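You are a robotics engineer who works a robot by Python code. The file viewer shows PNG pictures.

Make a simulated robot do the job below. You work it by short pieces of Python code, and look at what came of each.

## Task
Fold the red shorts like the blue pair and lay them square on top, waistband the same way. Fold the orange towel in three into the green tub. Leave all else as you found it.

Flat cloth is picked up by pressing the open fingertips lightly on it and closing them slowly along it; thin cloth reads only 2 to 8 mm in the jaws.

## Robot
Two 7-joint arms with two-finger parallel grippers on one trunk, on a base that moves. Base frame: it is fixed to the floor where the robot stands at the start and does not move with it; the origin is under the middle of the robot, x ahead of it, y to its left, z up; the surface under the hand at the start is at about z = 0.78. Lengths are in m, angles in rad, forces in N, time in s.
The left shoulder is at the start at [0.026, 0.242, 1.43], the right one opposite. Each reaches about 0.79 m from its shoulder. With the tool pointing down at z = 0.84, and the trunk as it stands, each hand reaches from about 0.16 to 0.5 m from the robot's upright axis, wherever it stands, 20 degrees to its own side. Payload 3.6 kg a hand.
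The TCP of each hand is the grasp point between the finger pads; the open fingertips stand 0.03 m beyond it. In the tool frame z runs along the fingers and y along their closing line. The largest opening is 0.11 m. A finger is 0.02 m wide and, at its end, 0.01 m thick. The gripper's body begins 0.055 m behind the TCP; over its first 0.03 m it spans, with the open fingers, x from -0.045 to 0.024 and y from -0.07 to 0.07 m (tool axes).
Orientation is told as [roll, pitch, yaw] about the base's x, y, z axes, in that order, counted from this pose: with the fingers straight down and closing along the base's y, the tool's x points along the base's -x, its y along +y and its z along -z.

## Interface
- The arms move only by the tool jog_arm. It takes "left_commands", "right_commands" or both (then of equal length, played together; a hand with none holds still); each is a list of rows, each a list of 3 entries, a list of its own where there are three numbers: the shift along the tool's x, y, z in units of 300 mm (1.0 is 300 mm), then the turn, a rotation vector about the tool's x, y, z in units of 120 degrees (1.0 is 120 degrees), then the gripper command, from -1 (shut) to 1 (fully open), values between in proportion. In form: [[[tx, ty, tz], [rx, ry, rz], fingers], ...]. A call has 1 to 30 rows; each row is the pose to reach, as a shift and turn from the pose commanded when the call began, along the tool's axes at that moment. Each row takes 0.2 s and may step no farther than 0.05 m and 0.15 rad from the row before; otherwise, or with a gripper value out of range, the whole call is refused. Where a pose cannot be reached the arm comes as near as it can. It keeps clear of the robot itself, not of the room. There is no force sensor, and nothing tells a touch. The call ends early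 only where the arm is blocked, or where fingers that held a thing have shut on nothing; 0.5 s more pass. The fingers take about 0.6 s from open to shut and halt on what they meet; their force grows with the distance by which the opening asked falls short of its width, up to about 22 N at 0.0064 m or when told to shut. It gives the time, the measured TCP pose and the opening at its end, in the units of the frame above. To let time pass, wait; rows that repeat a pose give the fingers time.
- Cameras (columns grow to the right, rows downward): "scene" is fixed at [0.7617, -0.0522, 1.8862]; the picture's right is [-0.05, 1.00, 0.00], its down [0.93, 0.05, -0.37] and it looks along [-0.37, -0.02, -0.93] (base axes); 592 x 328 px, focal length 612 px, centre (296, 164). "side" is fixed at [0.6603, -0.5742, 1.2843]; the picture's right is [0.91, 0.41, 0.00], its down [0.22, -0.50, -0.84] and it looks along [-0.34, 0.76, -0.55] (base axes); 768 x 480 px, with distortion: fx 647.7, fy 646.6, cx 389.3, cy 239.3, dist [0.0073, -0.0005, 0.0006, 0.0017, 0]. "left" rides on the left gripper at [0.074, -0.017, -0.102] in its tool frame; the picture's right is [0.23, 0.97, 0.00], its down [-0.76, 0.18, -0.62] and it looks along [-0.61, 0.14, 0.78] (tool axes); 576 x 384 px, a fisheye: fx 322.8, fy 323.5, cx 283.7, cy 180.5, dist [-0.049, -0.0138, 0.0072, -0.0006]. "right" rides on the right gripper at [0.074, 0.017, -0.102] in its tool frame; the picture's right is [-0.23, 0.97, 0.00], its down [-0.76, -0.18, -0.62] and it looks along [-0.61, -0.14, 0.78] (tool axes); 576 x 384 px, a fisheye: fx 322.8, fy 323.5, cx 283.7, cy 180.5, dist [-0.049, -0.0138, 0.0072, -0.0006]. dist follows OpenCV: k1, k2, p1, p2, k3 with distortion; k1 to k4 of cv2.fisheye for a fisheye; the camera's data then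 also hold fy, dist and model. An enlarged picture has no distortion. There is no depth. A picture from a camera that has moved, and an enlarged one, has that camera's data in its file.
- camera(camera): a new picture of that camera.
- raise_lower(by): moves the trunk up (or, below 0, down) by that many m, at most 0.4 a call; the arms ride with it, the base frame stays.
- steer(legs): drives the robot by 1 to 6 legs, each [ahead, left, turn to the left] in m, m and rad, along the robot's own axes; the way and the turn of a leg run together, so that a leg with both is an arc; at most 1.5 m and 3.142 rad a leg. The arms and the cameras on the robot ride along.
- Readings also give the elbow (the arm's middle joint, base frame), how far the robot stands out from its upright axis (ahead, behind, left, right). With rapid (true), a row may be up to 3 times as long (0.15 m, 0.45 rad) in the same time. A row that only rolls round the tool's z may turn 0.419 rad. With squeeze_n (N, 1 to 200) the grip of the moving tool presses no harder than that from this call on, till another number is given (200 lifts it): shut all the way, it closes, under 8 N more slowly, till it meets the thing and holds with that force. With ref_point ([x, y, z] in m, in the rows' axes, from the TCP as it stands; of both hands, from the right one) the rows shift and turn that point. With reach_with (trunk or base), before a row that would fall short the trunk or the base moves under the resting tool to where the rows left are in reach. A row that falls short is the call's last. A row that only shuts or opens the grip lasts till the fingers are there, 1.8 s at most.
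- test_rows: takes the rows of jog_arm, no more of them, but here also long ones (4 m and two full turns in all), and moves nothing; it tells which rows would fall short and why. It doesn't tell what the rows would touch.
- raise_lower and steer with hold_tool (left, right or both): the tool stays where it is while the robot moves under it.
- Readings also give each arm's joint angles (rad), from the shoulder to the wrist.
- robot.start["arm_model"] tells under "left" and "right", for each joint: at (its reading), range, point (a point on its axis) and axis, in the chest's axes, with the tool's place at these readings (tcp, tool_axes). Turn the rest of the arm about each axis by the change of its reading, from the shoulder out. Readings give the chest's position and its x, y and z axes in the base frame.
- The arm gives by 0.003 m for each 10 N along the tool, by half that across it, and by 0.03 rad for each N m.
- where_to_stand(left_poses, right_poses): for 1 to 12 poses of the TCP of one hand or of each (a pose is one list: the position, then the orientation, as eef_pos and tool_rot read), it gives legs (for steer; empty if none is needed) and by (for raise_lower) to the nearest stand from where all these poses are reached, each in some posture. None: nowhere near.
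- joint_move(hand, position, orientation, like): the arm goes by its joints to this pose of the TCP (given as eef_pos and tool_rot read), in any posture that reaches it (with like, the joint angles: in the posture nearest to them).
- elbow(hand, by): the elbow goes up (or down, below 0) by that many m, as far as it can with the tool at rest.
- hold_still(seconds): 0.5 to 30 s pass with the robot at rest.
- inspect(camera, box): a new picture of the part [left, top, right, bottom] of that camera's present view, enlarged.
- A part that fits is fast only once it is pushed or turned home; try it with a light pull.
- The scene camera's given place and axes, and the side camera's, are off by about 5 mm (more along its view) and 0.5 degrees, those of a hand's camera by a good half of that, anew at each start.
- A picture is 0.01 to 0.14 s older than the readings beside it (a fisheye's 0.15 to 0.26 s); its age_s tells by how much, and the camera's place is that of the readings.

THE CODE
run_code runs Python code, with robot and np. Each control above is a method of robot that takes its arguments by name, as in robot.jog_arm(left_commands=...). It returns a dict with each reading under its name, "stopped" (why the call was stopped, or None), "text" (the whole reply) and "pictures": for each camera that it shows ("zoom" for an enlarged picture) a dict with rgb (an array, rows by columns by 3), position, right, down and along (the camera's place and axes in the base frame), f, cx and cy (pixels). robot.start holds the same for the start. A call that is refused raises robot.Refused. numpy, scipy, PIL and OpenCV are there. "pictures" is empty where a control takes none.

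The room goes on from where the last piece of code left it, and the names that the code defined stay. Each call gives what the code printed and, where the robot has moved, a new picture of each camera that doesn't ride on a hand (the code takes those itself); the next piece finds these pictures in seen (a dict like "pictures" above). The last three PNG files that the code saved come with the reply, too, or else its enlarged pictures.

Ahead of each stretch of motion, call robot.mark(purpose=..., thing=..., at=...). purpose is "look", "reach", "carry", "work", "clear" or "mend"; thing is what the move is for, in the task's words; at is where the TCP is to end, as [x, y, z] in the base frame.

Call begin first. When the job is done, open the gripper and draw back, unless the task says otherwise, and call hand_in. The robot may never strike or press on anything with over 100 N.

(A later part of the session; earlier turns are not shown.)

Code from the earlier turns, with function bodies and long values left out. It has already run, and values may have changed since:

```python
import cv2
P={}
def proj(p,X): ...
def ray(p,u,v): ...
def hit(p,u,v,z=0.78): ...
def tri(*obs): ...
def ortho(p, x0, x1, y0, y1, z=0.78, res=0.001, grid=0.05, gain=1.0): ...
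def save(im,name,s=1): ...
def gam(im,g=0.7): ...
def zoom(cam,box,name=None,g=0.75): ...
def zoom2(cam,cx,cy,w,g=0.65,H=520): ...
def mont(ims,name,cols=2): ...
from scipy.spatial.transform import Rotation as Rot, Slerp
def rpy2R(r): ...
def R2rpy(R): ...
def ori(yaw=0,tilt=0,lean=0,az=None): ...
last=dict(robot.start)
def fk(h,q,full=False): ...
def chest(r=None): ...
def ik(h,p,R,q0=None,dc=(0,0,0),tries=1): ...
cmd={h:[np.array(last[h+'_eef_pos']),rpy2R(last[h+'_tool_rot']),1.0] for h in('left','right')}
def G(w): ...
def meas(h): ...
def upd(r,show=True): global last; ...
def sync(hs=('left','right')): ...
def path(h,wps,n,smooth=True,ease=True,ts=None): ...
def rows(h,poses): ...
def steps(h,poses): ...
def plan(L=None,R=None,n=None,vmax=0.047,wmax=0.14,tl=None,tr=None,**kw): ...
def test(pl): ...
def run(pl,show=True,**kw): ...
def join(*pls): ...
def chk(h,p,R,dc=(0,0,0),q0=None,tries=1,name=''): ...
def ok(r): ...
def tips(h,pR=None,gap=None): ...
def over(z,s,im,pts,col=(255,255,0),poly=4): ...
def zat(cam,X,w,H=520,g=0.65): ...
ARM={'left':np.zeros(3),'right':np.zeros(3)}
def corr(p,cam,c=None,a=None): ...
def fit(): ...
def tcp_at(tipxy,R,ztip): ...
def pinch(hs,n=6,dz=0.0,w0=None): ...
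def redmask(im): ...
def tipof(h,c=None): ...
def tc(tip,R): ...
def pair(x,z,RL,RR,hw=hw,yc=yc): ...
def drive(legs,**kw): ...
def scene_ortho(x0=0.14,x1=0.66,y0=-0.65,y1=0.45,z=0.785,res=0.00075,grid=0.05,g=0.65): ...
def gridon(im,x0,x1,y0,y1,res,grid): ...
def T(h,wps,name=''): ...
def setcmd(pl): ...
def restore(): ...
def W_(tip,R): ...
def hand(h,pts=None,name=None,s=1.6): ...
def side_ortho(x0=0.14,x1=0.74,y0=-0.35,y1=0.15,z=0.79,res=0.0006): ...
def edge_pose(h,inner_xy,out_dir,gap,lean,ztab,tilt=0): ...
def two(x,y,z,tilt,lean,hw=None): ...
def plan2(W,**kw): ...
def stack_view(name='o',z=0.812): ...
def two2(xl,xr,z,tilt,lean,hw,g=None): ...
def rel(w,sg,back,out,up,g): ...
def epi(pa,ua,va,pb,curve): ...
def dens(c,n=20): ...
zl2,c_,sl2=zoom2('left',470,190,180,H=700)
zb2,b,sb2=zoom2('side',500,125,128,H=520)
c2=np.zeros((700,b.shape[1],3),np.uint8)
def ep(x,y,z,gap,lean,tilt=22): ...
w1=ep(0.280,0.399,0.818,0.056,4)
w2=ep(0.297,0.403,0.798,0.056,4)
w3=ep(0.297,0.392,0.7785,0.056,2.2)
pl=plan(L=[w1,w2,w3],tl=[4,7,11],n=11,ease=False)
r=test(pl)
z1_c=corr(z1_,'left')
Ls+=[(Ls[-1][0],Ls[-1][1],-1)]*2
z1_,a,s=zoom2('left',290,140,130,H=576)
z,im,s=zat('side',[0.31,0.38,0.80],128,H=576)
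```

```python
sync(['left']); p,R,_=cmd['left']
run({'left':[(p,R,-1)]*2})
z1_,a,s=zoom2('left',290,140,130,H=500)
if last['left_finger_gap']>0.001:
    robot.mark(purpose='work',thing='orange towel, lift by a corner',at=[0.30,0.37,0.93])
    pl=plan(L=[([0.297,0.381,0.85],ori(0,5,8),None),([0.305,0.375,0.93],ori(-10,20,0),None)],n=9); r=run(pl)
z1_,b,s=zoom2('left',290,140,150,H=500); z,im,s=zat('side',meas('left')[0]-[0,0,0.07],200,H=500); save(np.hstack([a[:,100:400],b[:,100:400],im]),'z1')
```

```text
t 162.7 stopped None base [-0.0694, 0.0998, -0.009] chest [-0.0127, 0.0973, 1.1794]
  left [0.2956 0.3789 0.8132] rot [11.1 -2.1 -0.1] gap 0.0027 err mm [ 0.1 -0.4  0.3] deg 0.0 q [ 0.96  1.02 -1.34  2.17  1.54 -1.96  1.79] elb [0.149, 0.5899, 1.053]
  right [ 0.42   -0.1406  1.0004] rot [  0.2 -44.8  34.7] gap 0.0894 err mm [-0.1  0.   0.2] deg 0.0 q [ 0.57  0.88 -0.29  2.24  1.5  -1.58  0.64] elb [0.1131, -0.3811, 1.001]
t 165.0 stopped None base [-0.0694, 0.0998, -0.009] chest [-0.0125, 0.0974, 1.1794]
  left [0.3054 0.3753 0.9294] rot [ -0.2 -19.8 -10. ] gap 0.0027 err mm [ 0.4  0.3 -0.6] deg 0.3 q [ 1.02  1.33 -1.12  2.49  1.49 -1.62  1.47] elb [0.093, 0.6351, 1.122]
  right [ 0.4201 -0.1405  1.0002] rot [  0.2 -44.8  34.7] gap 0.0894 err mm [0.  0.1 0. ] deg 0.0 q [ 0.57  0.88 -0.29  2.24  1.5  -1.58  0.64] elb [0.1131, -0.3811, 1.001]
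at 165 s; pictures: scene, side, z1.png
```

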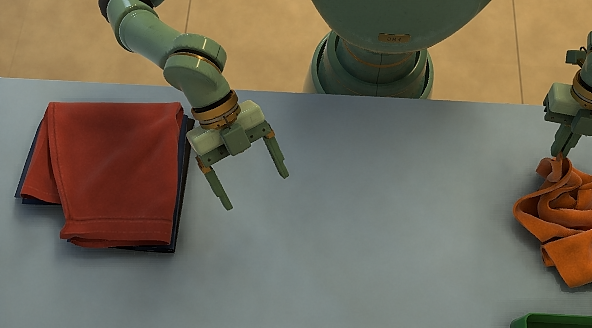

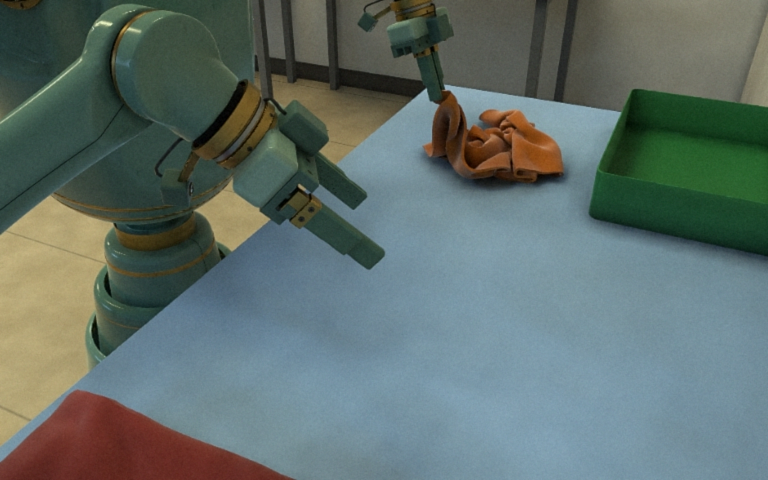

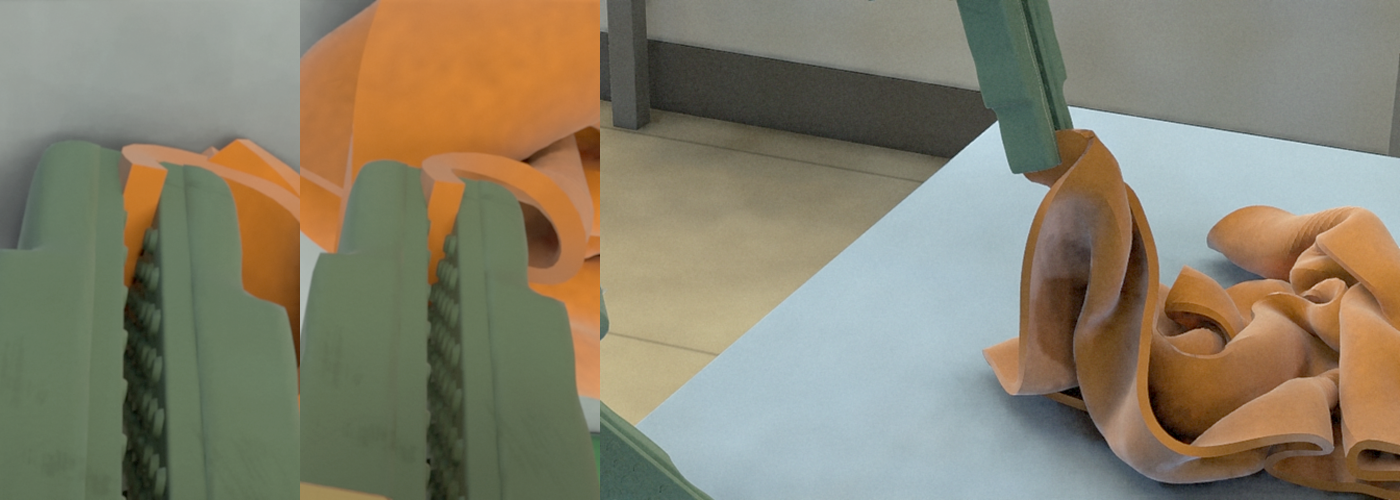

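```python
sync(); cmd['left'][2]=-1
robot.mark(purpose='work',thing='orange towel, hang it out',at=[0.49,0.14,1.5])
pl=plan(L=[([0.39,0.39,1.10],ori(-45,40,az=0),None),([0.45,0.33,1.38],ori(-80,68,az=0),None),([0.49,0.15,1.50],ori(-90,80,az=-5),None)],vmax=0.035,n=28); print(steps('left',pl['left']))
r=test(pl)
if ok(r):
    run(pl); hand('left',None,'left',1.5)
```

```text
(np.float64(0.0398996889195596), 0.09649055879970435)
28 rows: every row is in reach
t 171.5 stopped None base [-0.0694, 0.0998, -0.009] chest [-0.0121, 0.0972, 1.1789]
  left [0.4884 0.1495 1.5   ] rot [ 80.1  -4.9 -94.1] gap 0.0026 err mm [-1.6 -0.5  0. ] deg 0.1 q [ 2.17  0.16 -0.88  1.42  1.3  -2.03  0.01] elb [0.2819, 0.366, 1.3261]
  right [ 0.4203 -0.1405  1.0002] rot [  0.2 -44.8  34.7] gap 0.0894 err mm [0.2 0.  0. ] deg 0.0 q [ 0.57  0.88 -0.29  2.24  1.5  -1.58  0.64] elb [0.1131, -0.3811, 1.001]
at 173 s; pictures: scene, side, left.png
```

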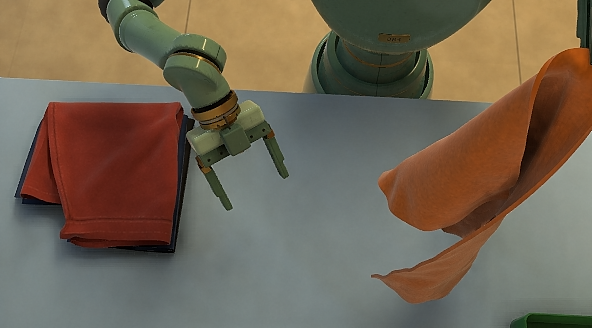

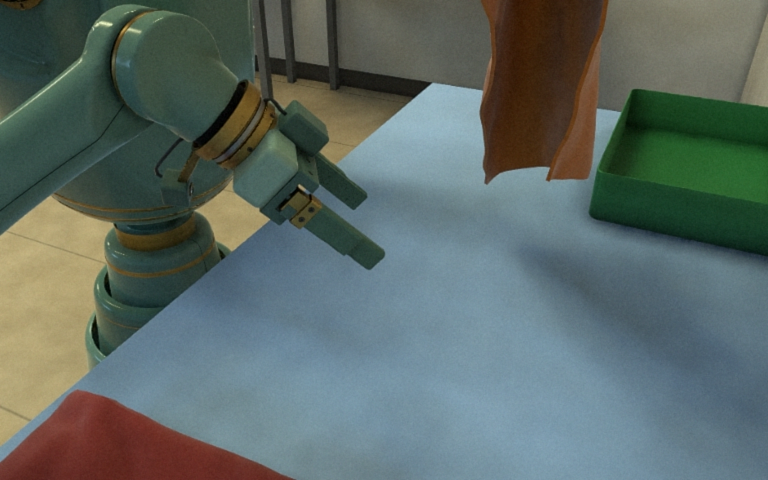

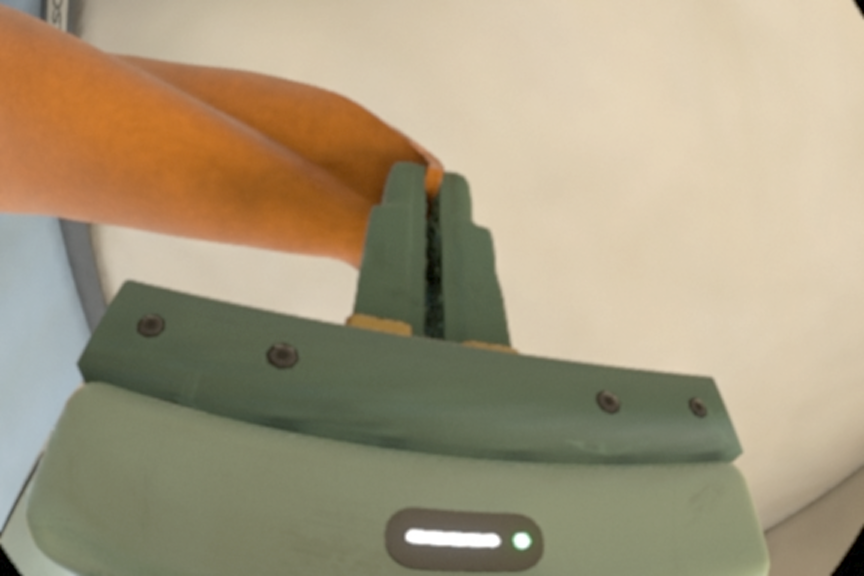

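```python
def settle(n=10):
    prev=None
    for i in range(n):
        p=robot.camera(camera='scene')['pictures']['scene']['rgb'].astype(float)
        m=(p[...,0]>1.45*p[...,1])&(p[...,1]>1.45*p[...,2])
        if prev is not None:
            d=(cv2.morphologyEx((m^prev).astype(np.uint8),cv2.MORPH_OPEN,np.ones((2,2)))).sum()
            if d<15: break
        prev=m
    print('settled after',i,d)
settle()
za,a,sa=zoom2('scene',470,175,470,H=850); save(a[:,500:],'z1')
zb_,b,sb=zoom2('side',540,100,330,H=700); save(b,'z2')
hand('right',None,'right',1.5);
```

```text
settled after 9 1047
at 183 s; pictures: z1.png, z2.png, right.png
```

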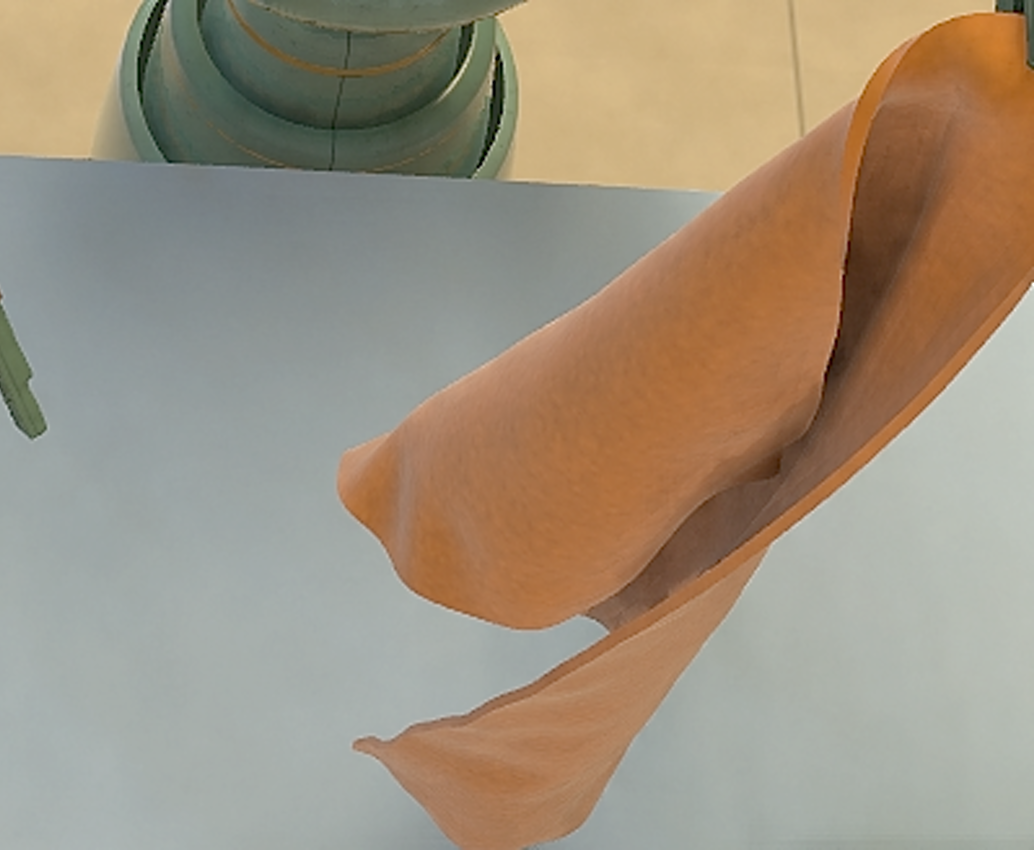

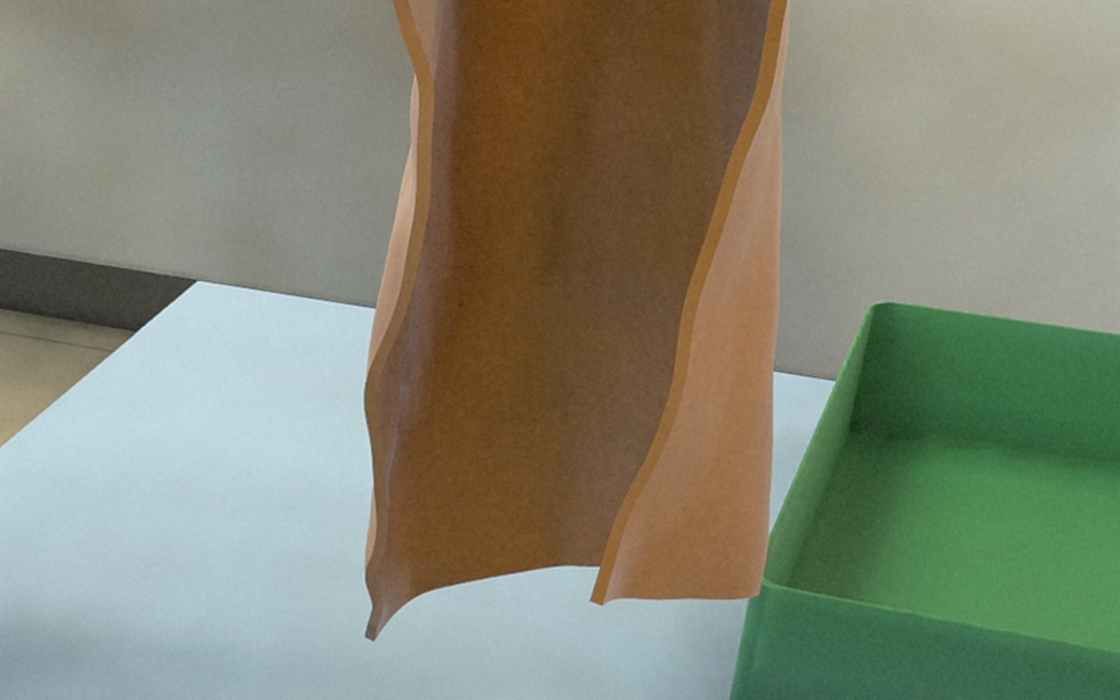

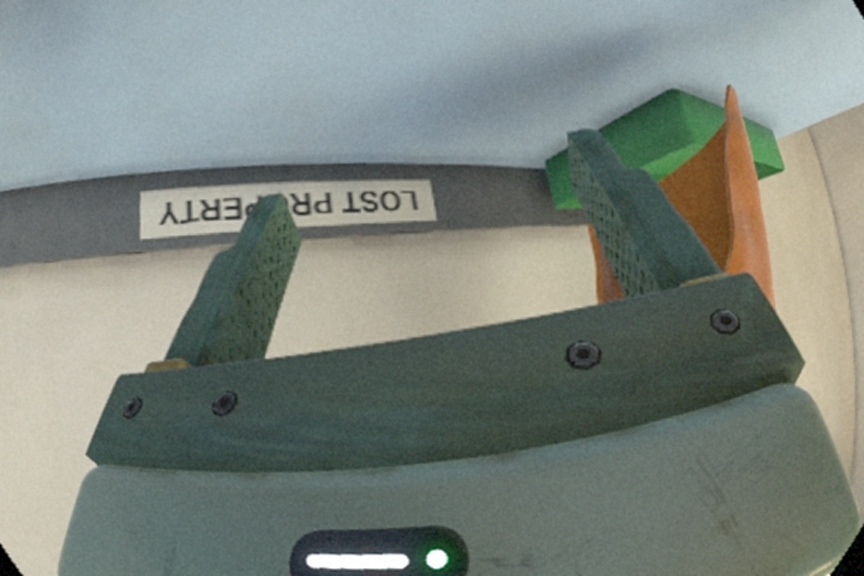

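```python
A_,B_=corr(za,'scene'),corr(zb_,'side')
for z in(1.15,1.2,1.25): print(hit(A_,(778+500)/sa,472/sa,z))
print('e2 end',tri((A_,(354+500)/sa,745/sa),(B_,598/sb,602/sb)))
print('far corner',tri((A_,(340+500)/sa,480/sa),(B_,371/sb,638/sb)))
print(tipof('left'))
settle(6)
za,a,sa=zoom2('scene',500,180,160,H=600); save(a,'z1')
```

```text
[0.4794 0.2048 1.15  ]
[0.4985 0.1869 1.2   ]
[0.5176 0.169  1.25  ]
e2 end (array([0.5553, 0.0653, 0.9604]), [0.0034, 0.0034])
far corner (array([0.453 , 0.0621, 0.9428]), [0.0355, 0.0355])
[0.5116 0.1481 1.4962]
settled after 5 376
at 183 s; pictures: z1.png
```

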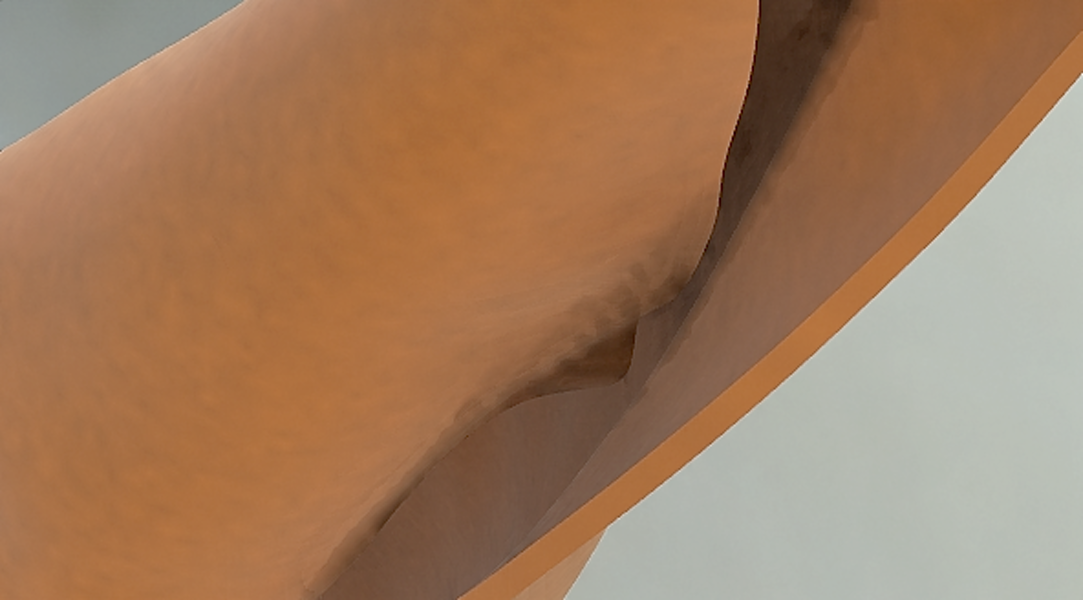

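```python
za,a,sa=zoom2('scene',410,280,110,H=440); zb_,b,sb=zoom2('side',565,160,128,H=440)
save(np.hstack([a,b]),'z1')
```

```text
at 183 s; pictures: z1.png
```

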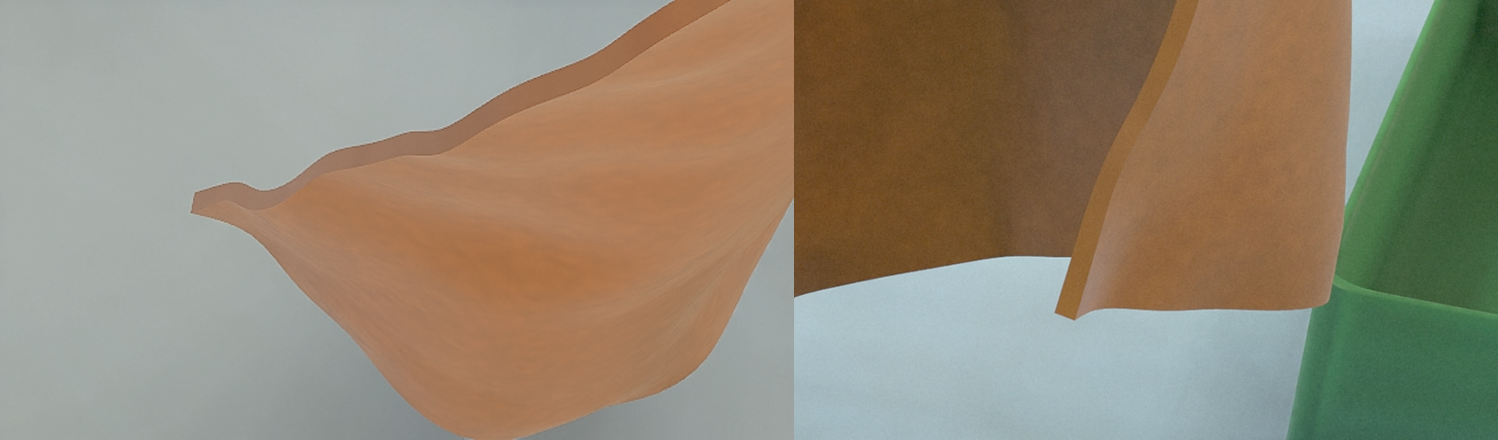

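```python
A_,B_=corr(za,'scene'),corr(zb_,'side')
T4,e=tri((A_,193/sa,203/sa),(B_,(1066-794)/sb,317/sb)); print(T4,e)
curveB=dens([(1075-794,320),(1095-794,309),(1200-794,309),(1325-794,303)])/sb
for u,v in((245,232),(295,283),(355,342),(415,408)): print(epi(A_,u/sa,v/sa,B_,curveB))
curveB=dens([(1066-794,317),(1090-794,240),(1120-794,160),(1160-794,80),(1185-794,0)])/sb
for u,v in((265,197),(335,162),(430,142)): print(epi(A_,u/sa,v/sa,B_,curveB))
```

```text
[0.5586 0.0631 0.9603] [0.0, 0.0]
(array([0.5634, 0.0742, 0.9576]), [0.0001, 0.0001])
(array([0.5732, 0.0849, 0.9548]), [0.0002, 0.0002])
(array([0.5842, 0.0978, 0.9512]), [0.0001, 0.0001])
(array([0.5967, 0.1104, 0.9487]), [0.0002, 0.0002])
(array([0.5586, 0.0767, 0.9699]), [0.0, 0.0])
(array([0.5654, 0.083 , 1.021 ]), [0.0031, 0.0031])
(array([0.5606, 0.1032, 1.0122]), [0.0051, 0.0051])
at 183 s; pictures: none, as the robot has not moved
```

```python
sync(['right']); Rg=ori(58,84)
tip4=np.array([0.576,0.096,0.967])-ARM['right']; pg=tip4-0.03*Rg[:,2]; pre=pg-0.07*Rg[:,2]
robot.mark(purpose='reach',thing='orange towel, second corner',at=list(pg))
pl=plan(R=[(pre-0.04*Rg[:,2]+[0,0,0.005],ori(55,78),G(0.06)),(pre,Rg,None)]); sv={h:list(v) for h,v in cmd.items()}; setcmd(pl); pl2=plan(R=[(pg,Rg,None)],n=4); restore()
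r=test(join(pl,pl2))
if ok(r): run(pl); hand('right',[T4,tip4],'right',2)
```

```text
12 rows: every row is in reach
t 185.0 stopped None base [-0.0694, 0.0998, -0.009] chest [-0.0122, 0.0971, 1.1791]
  left [0.488  0.1496 1.5004] rot [ 80.   -4.9 -94.1] gap 0.0026 err mm [-2.  -0.4  0.4] deg 0.1 q [ 2.17  0.16 -0.88  1.42  1.3  -2.03  0.01] elb [0.2819, 0.367, 1.3263]
  right [0.5244 0.0149 0.9788] rot [ -2.2 -84.2  60.4] gap 0.0614 err mm [-0.1  0.5 -0.2] deg 0.4 q [ 0.59  0.28 -0.3   1.63  1.69 -0.98 -0.66] elb [0.1578, -0.223, 0.914]
at 186 s; pictures: scene, side, right.png
```

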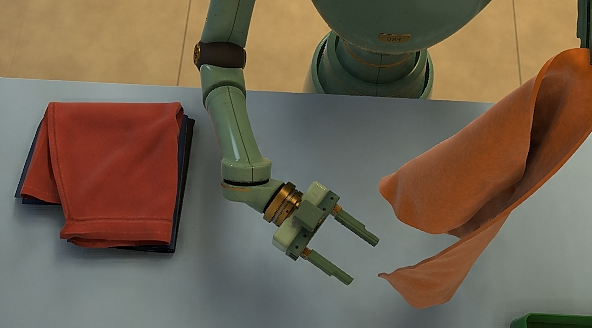

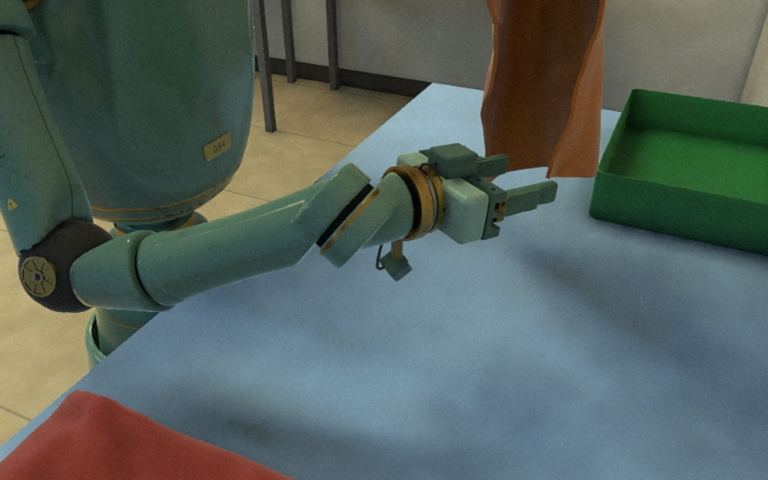

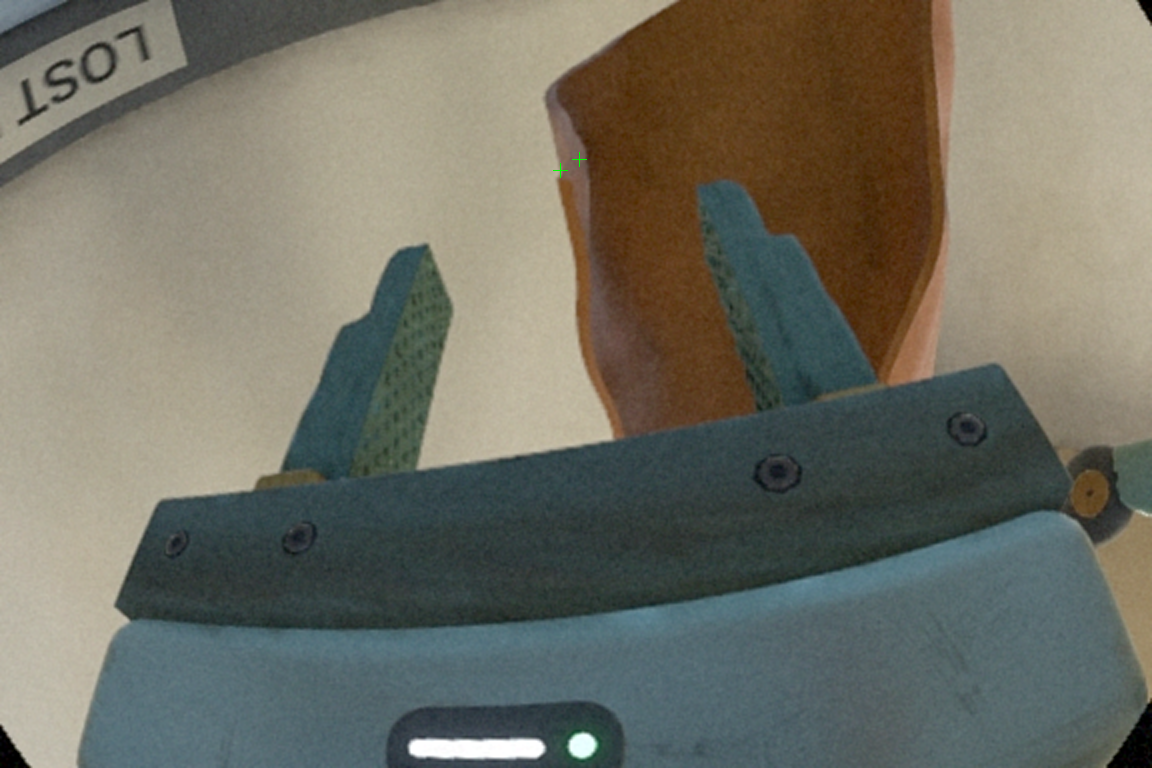

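```python
pl2['right']+=[(pg,Rg,g) for g in (G(0.03),-1,-1)]
run(pl2)
sync(); Lt,Rt=tipof('left'),tipof('right'); dist=np.linalg.norm(Lt-Rt); print(dist)
if last['right_finger_gap']>0.001:
    yc=0.07; d0=(Lt-Rt)/dist; mid0=(Lt+Rt)/2; mid1=np.array([0.43,yc,1.15])
    RL1,RR1=ori(-165,50,az=-35),ori(72,52)
    sl=Slerp([0,1],Rot.from_matrix([cmd['left'][1],RL1])); sr=Slerp([0,1],Rot.from_matrix([cmd['right'][1],RR1]))
    Lw=[];Rw=[]
    for t in(0.2,0.4,0.6,0.8,1):
        d=d0*np.cos(t*np.pi/2)+np.array([0,1,0])*np.sin(t*np.pi/2); d/=np.linalg.norm(d); d*=(dist-0.012*t-0.015*np.sin(np.pi*t))/2; m=mid0+(mid1-mid0)*t
        A=sl(t).as_matrix();B_=sr(t).as_matrix()
        Lw.append((tc(m+d,A),A,None)); Rw.append((tc(m-d,B_),B_,None))
    robot.mark(purpose='work',thing='orange towel, spread it',at=list(Lw[-1][0]))
    pl=plan(L=Lw,R=Rw,tl=[1,2,3,4,5],tr=[1,2,3,4,5],vmax=0.038); r=test(pl)
    if ok(r):
        run(pl); save(np.hstack([hand('right',s=1.35),hand('left',s=1.35)]),'hands')
```

```text
t 188.3 stopped None base [-0.0694, 0.0998, -0.009] chest [-0.0121, 0.0972, 1.179]
  left [0.4882 0.1498 1.5002] rot [ 80.   -4.9 -94.1] gap 0.0026 err mm [-1.8 -0.2  0.2] deg 0.1 q [ 2.17  0.16 -0.87  1.42  1.3  -2.03  0.01] elb [0.2819, 0.367, 1.3263]
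  right [0.5609 0.0739 0.9716] rot [ -1.2 -84.1  59.4] gap 0.0034 err mm [-0.5  0.4 -0.1] deg 0.3 q [ 0.7   0.12 -0.34  1.42  1.6  -0.93 -0.74] elb [0.192, -0.1711, 0.9249]
0.5336633252091416
15 rows: every row is in reach
t 192.4 stopped None base [-0.0694, 0.0998, -0.009] chest [-0.0116, 0.0972, 1.1783]
  left [0.4168 0.3402 1.1643] rot [  42.2   29.7 -153.3] gap 0.0026 err mm [ 0.6 -0.3  0.2] deg 0.3 q [ 1.09  0.99 -0.33  2.22  1.92 -1.81 -1.37] elb [0.1699, 0.593, 1.09]
  right [ 0.4248 -0.2074  1.1638] rot [  0.5 -52.   71.4] gap 0.0032 err mm [ 0.2 -0.1  0.3] deg 0.4 q [ 1.14  1.07 -0.4   1.71  2.58 -1.87 -0.04] elb [0.153, -0.413, 1.1102]
at 194 s; pictures: scene, side, hands.png
```

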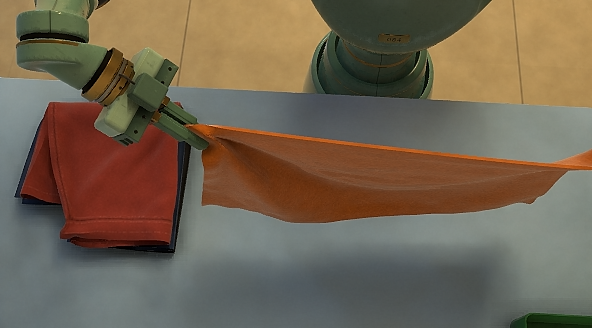

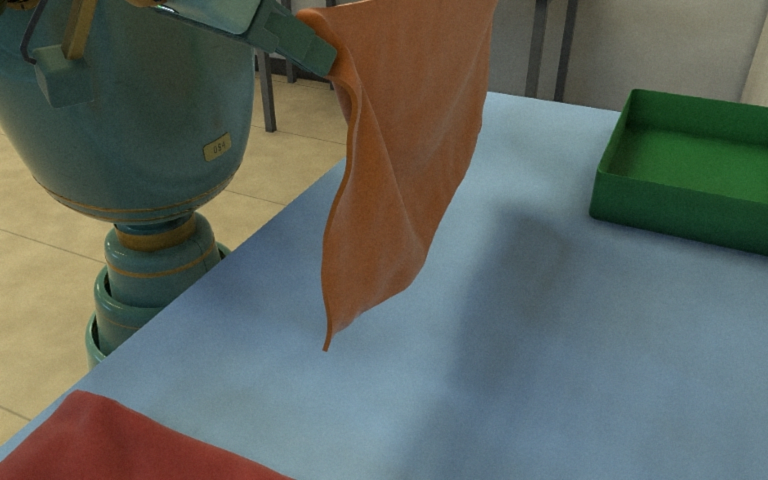

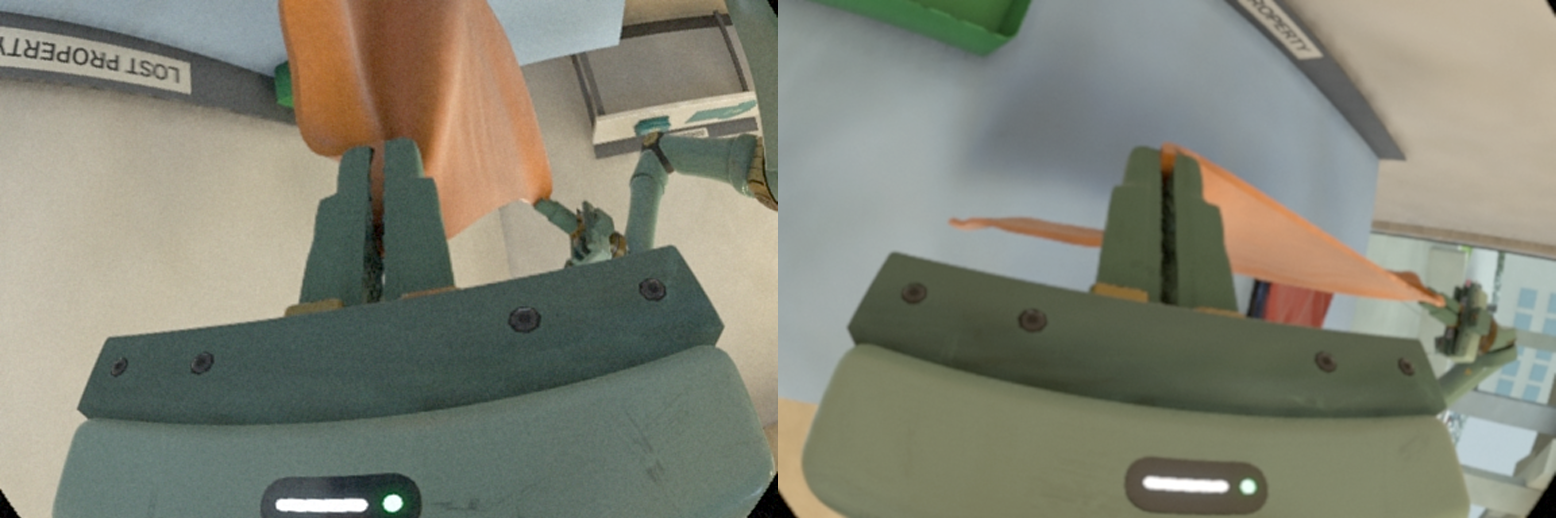

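```python
settle(8)
za,a,sa=zoom2('scene',230,175,200,H=500); zb_,b,sb=zoom2('side',370,185,590,H=500)
save(np.hstack([a[:,100:800],b]),'z1')
sync(); hwT=np.linalg.norm(tipof('left')-tipof('right'))/2; print(hwT)
def tw(x,z,RL,RR,hw=None,y=None):
    hw=hw or hwT; y=yc if y is None else y
    return (tc([x,y+hw,z],RL),RL,None),(tc([x,y-hw,z],RR),RR,None)
for x0 in(0.20,0.24):
    W=[tw(x0+0.04,1.12,ori(-172,38,az=-75),ori(85,38)),tw(x0,1.075,ori(-175,32,az=-85),ori(88,32)),tw(x0+0.08,1.035,ori(-175,30,az=-70),ori(82,30)),tw(0.42,0.93,ori(-178,28,az=-45),ori(72,28)),tw(0.53,0.80,ori(-180,25,az=-25),ori(60,25))]
    pl=plan2(W,vmax=0.04); r=test(pl)
```

```text
settled after 7 369
0.26076245807042303
28 rows: left hand would fall short: row 10, 11, 12 (row 10: joint 4 at its end (1 is at the shoulder); short by 0.006 m and 0.017 rad; another posture of the arm reaches the last pose; with reach_with the robot looks for a place from which the rows are in reach)
25 rows: every row is in reach
at 194 s; pictures: scene, side, z1.png
```

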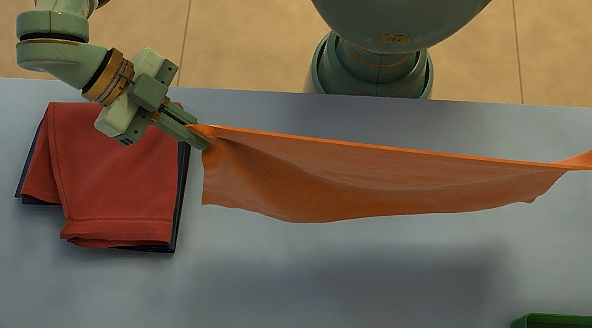

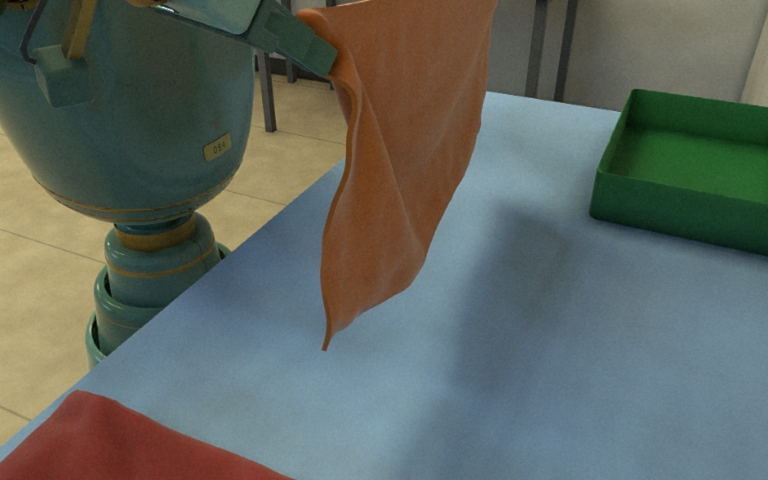

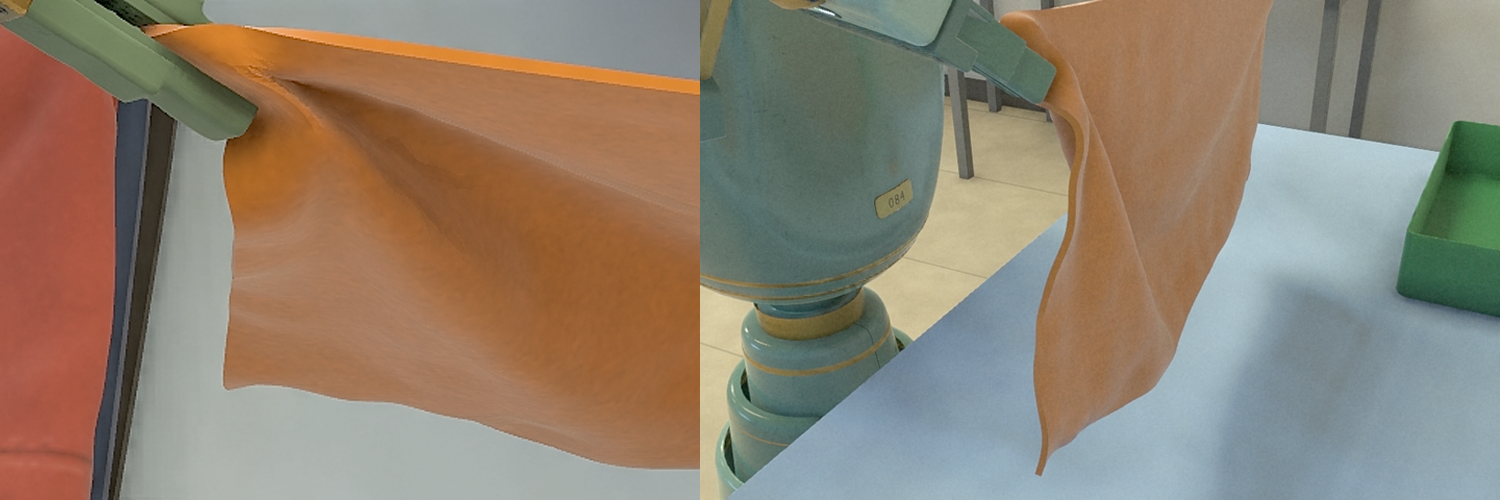

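```python
print(tri((corr(za,'scene'),326/sa,388/sa),(corr(zb_,'side'),340/sb,475/sb)))
def tw(x,z,RL,RR,y,dxr=0,dzr=0,hw=None):
    hw=hw or hwT
    return (tc([x,y+hw,z],RL),RL,None),(tc([x+dxr,y-hw,z+dzr],RR),RR,None)
W=[tw(0.28,1.125,ori(-172,38,az=-75),ori(85,38),0.05,0,-0.01),tw(0.228,1.07,ori(-175,32,az=-85),ori(88,32),0.04,0,-0.015),tw(0.30,1.043,ori(-175,30,az=-75),ori(84,30),0.04,0,-0.018),tw(0.44,0.94,ori(-178,27,az=-50),ori(78,26),0.04,-0.01,-0.012),tw(0.535,0.825,ori(-180,25,az=-30),ori(72,22),0.04,-0.02,0)]
robot.mark(purpose='work',thing='orange towel, lay flat',at=list(W[-1][0][0]))
pl=plan2(W,vmax=0.036); r=test(pl)
if ok(r):
    run(pl); save(scene_ortho(y0=-0.35,y1=0.42,res=0.0006),'o')
```

```text
(array([ 0.4429, -0.2275,  0.9124]), [0.0, 0.0])
29 rows: left hand would fall short: row 11, 12 (row 11: joint 4 at its end (1 is at the shoulder); short by 0.01 m and 0.017 rad; another posture of the arm reaches the last pose; with reach_with the robot looks for a place from which the rows are in reach)
at 194 s; pictures: scene, side
```

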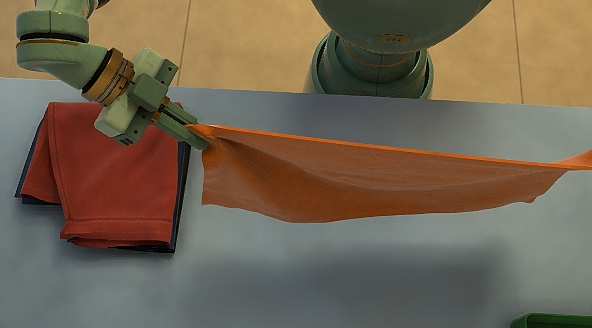

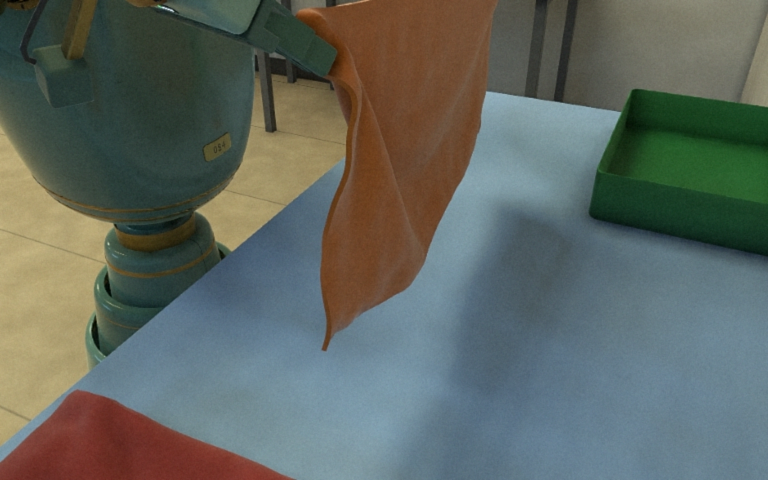

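```python
W=[tw(0.29,1.10,ori(-172,40,az=-80),ori(85,38),0.055,0,-0.01),tw(0.228,1.04,ori(-176,36,az=-95),ori(88,32),0.045,0,-0.015),tw(0.30,1.015,ori(-176,32,az=-80),ori(84,30),0.04,0,-0.018),tw(0.43,0.925,ori(-178,27,az=-50),ori(78,26),0.04,-0.01,-0.012),tw(0.525,0.825,ori(-180,25,az=-30),ori(72,22),0.04,-0.02,0)]
pl=plan2(W,vmax=0.036); r=test(pl)
if ok(r):
    run(pl); save(scene_ortho(y0=-0.35,y1=0.42,res=0.0006),'o')
```

```text
28 rows: every row is in reach
t 200.4 stopped None base [-0.0694, 0.0998, -0.009] chest [-0.0124, 0.0975, 1.1796]
  left [0.5174 0.3052 0.8448] rot [  13.5   21.6 -177.3] gap 0.0026 err mm [ 0.5 -0.2 -0.1] deg 0.4 q [ 0.78  0.5  -0.6   1.56  1.24 -1.67 -2.1 ] elb [0.1928, 0.4739, 0.9628]
  right [ 0.5027 -0.2282  0.8465] rot [ -0.2 -21.9  72.3] gap 0.0032 err mm [0.2 0.4 1.1] deg 0.3 q [ 0.93  0.72 -0.66  1.25  1.8  -1.75 -0.5 ] elb [0.1939, -0.3379, 1.017]
at 201 s; pictures: scene, side, o.png
```

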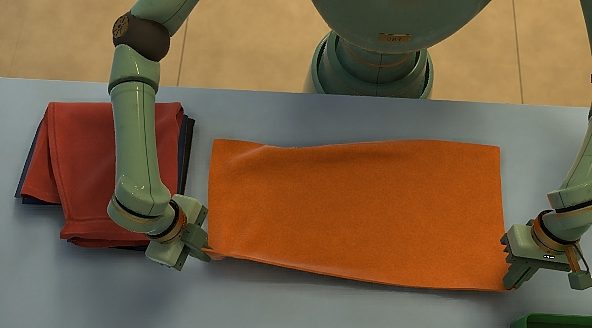

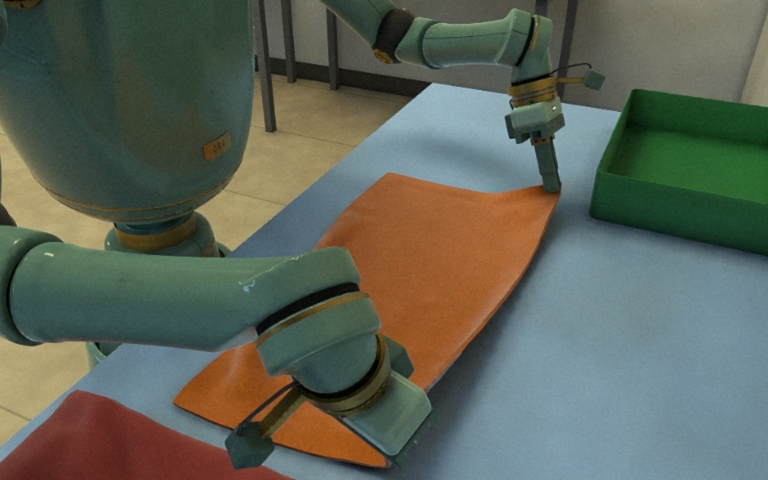

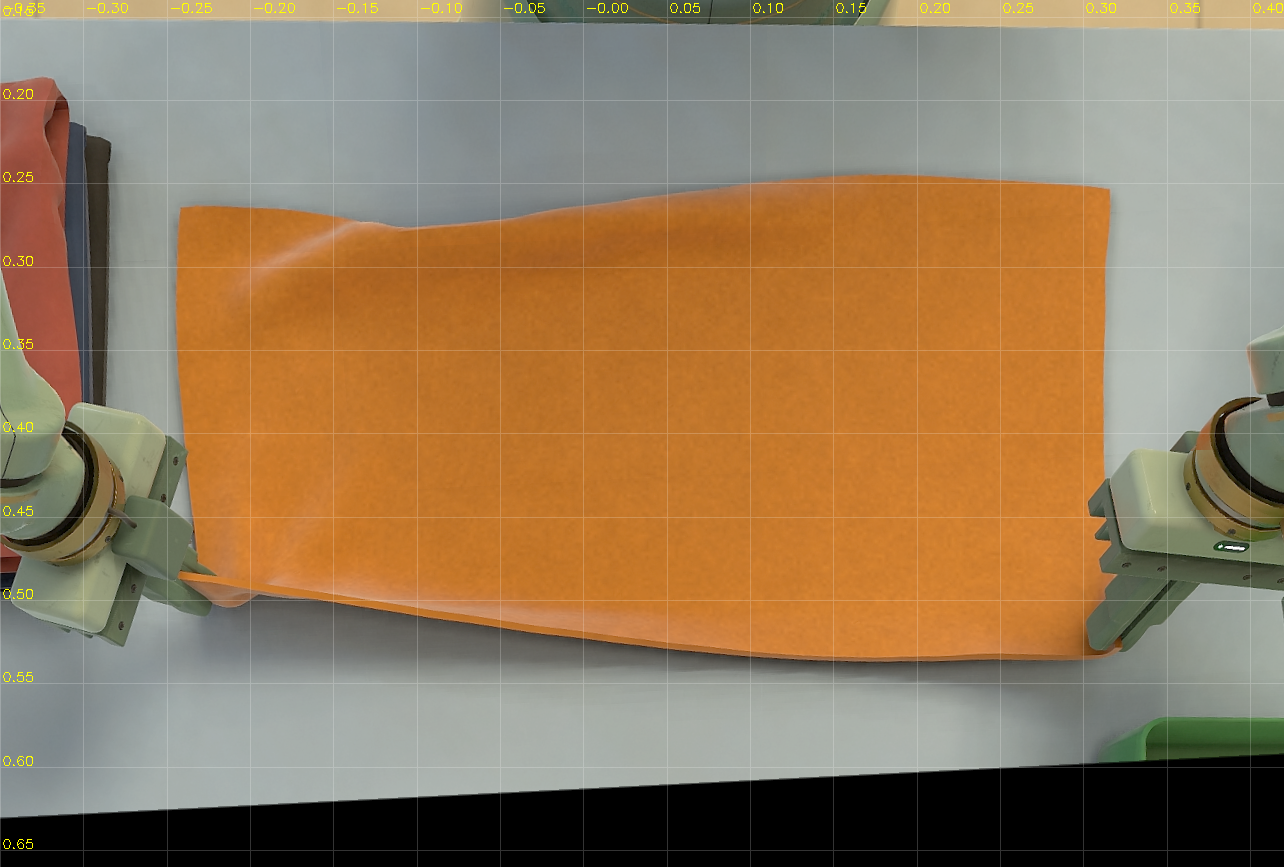

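```python
sync()
W=[tw(0.545,0.803,ori(-180,25,az=-30),ori(72,22),0.038,0.003,0.006,hw=hwT)]
pl=plan2(W,n=5); run(pl)
save(scene_ortho(y0=-0.35,y1=0.42,res=0.0006),'o')
z,im,s=zoom2('side',370,320,460,H=800); save(im,'z1')
```

```text
t 202.2 stopped None base [-0.0694, 0.0998, -0.009] chest [-0.0122, 0.0973, 1.1796]
  left [0.5369 0.3033 0.8233] rot [  13.    21.5 -177.5] gap 0.0026 err mm [-0.  -0.1  0.4] deg 0.1 q [ 0.81  0.45 -0.62  1.42  1.19 -1.58 -2.19] elb [0.203, 0.4589, 0.9629]
  right [ 0.5456 -0.2308  0.8297] rot [  0.  -21.9  72. ] gap 0.0032 err mm [ 0.1 -0.2  0.3] deg 0.1 q [ 1.06  0.56 -0.66  0.9   1.72 -1.72 -0.68] elb [0.2341, -0.2971, 1.0261]
at 202 s; pictures: scene, side, o.png, z1.png
```

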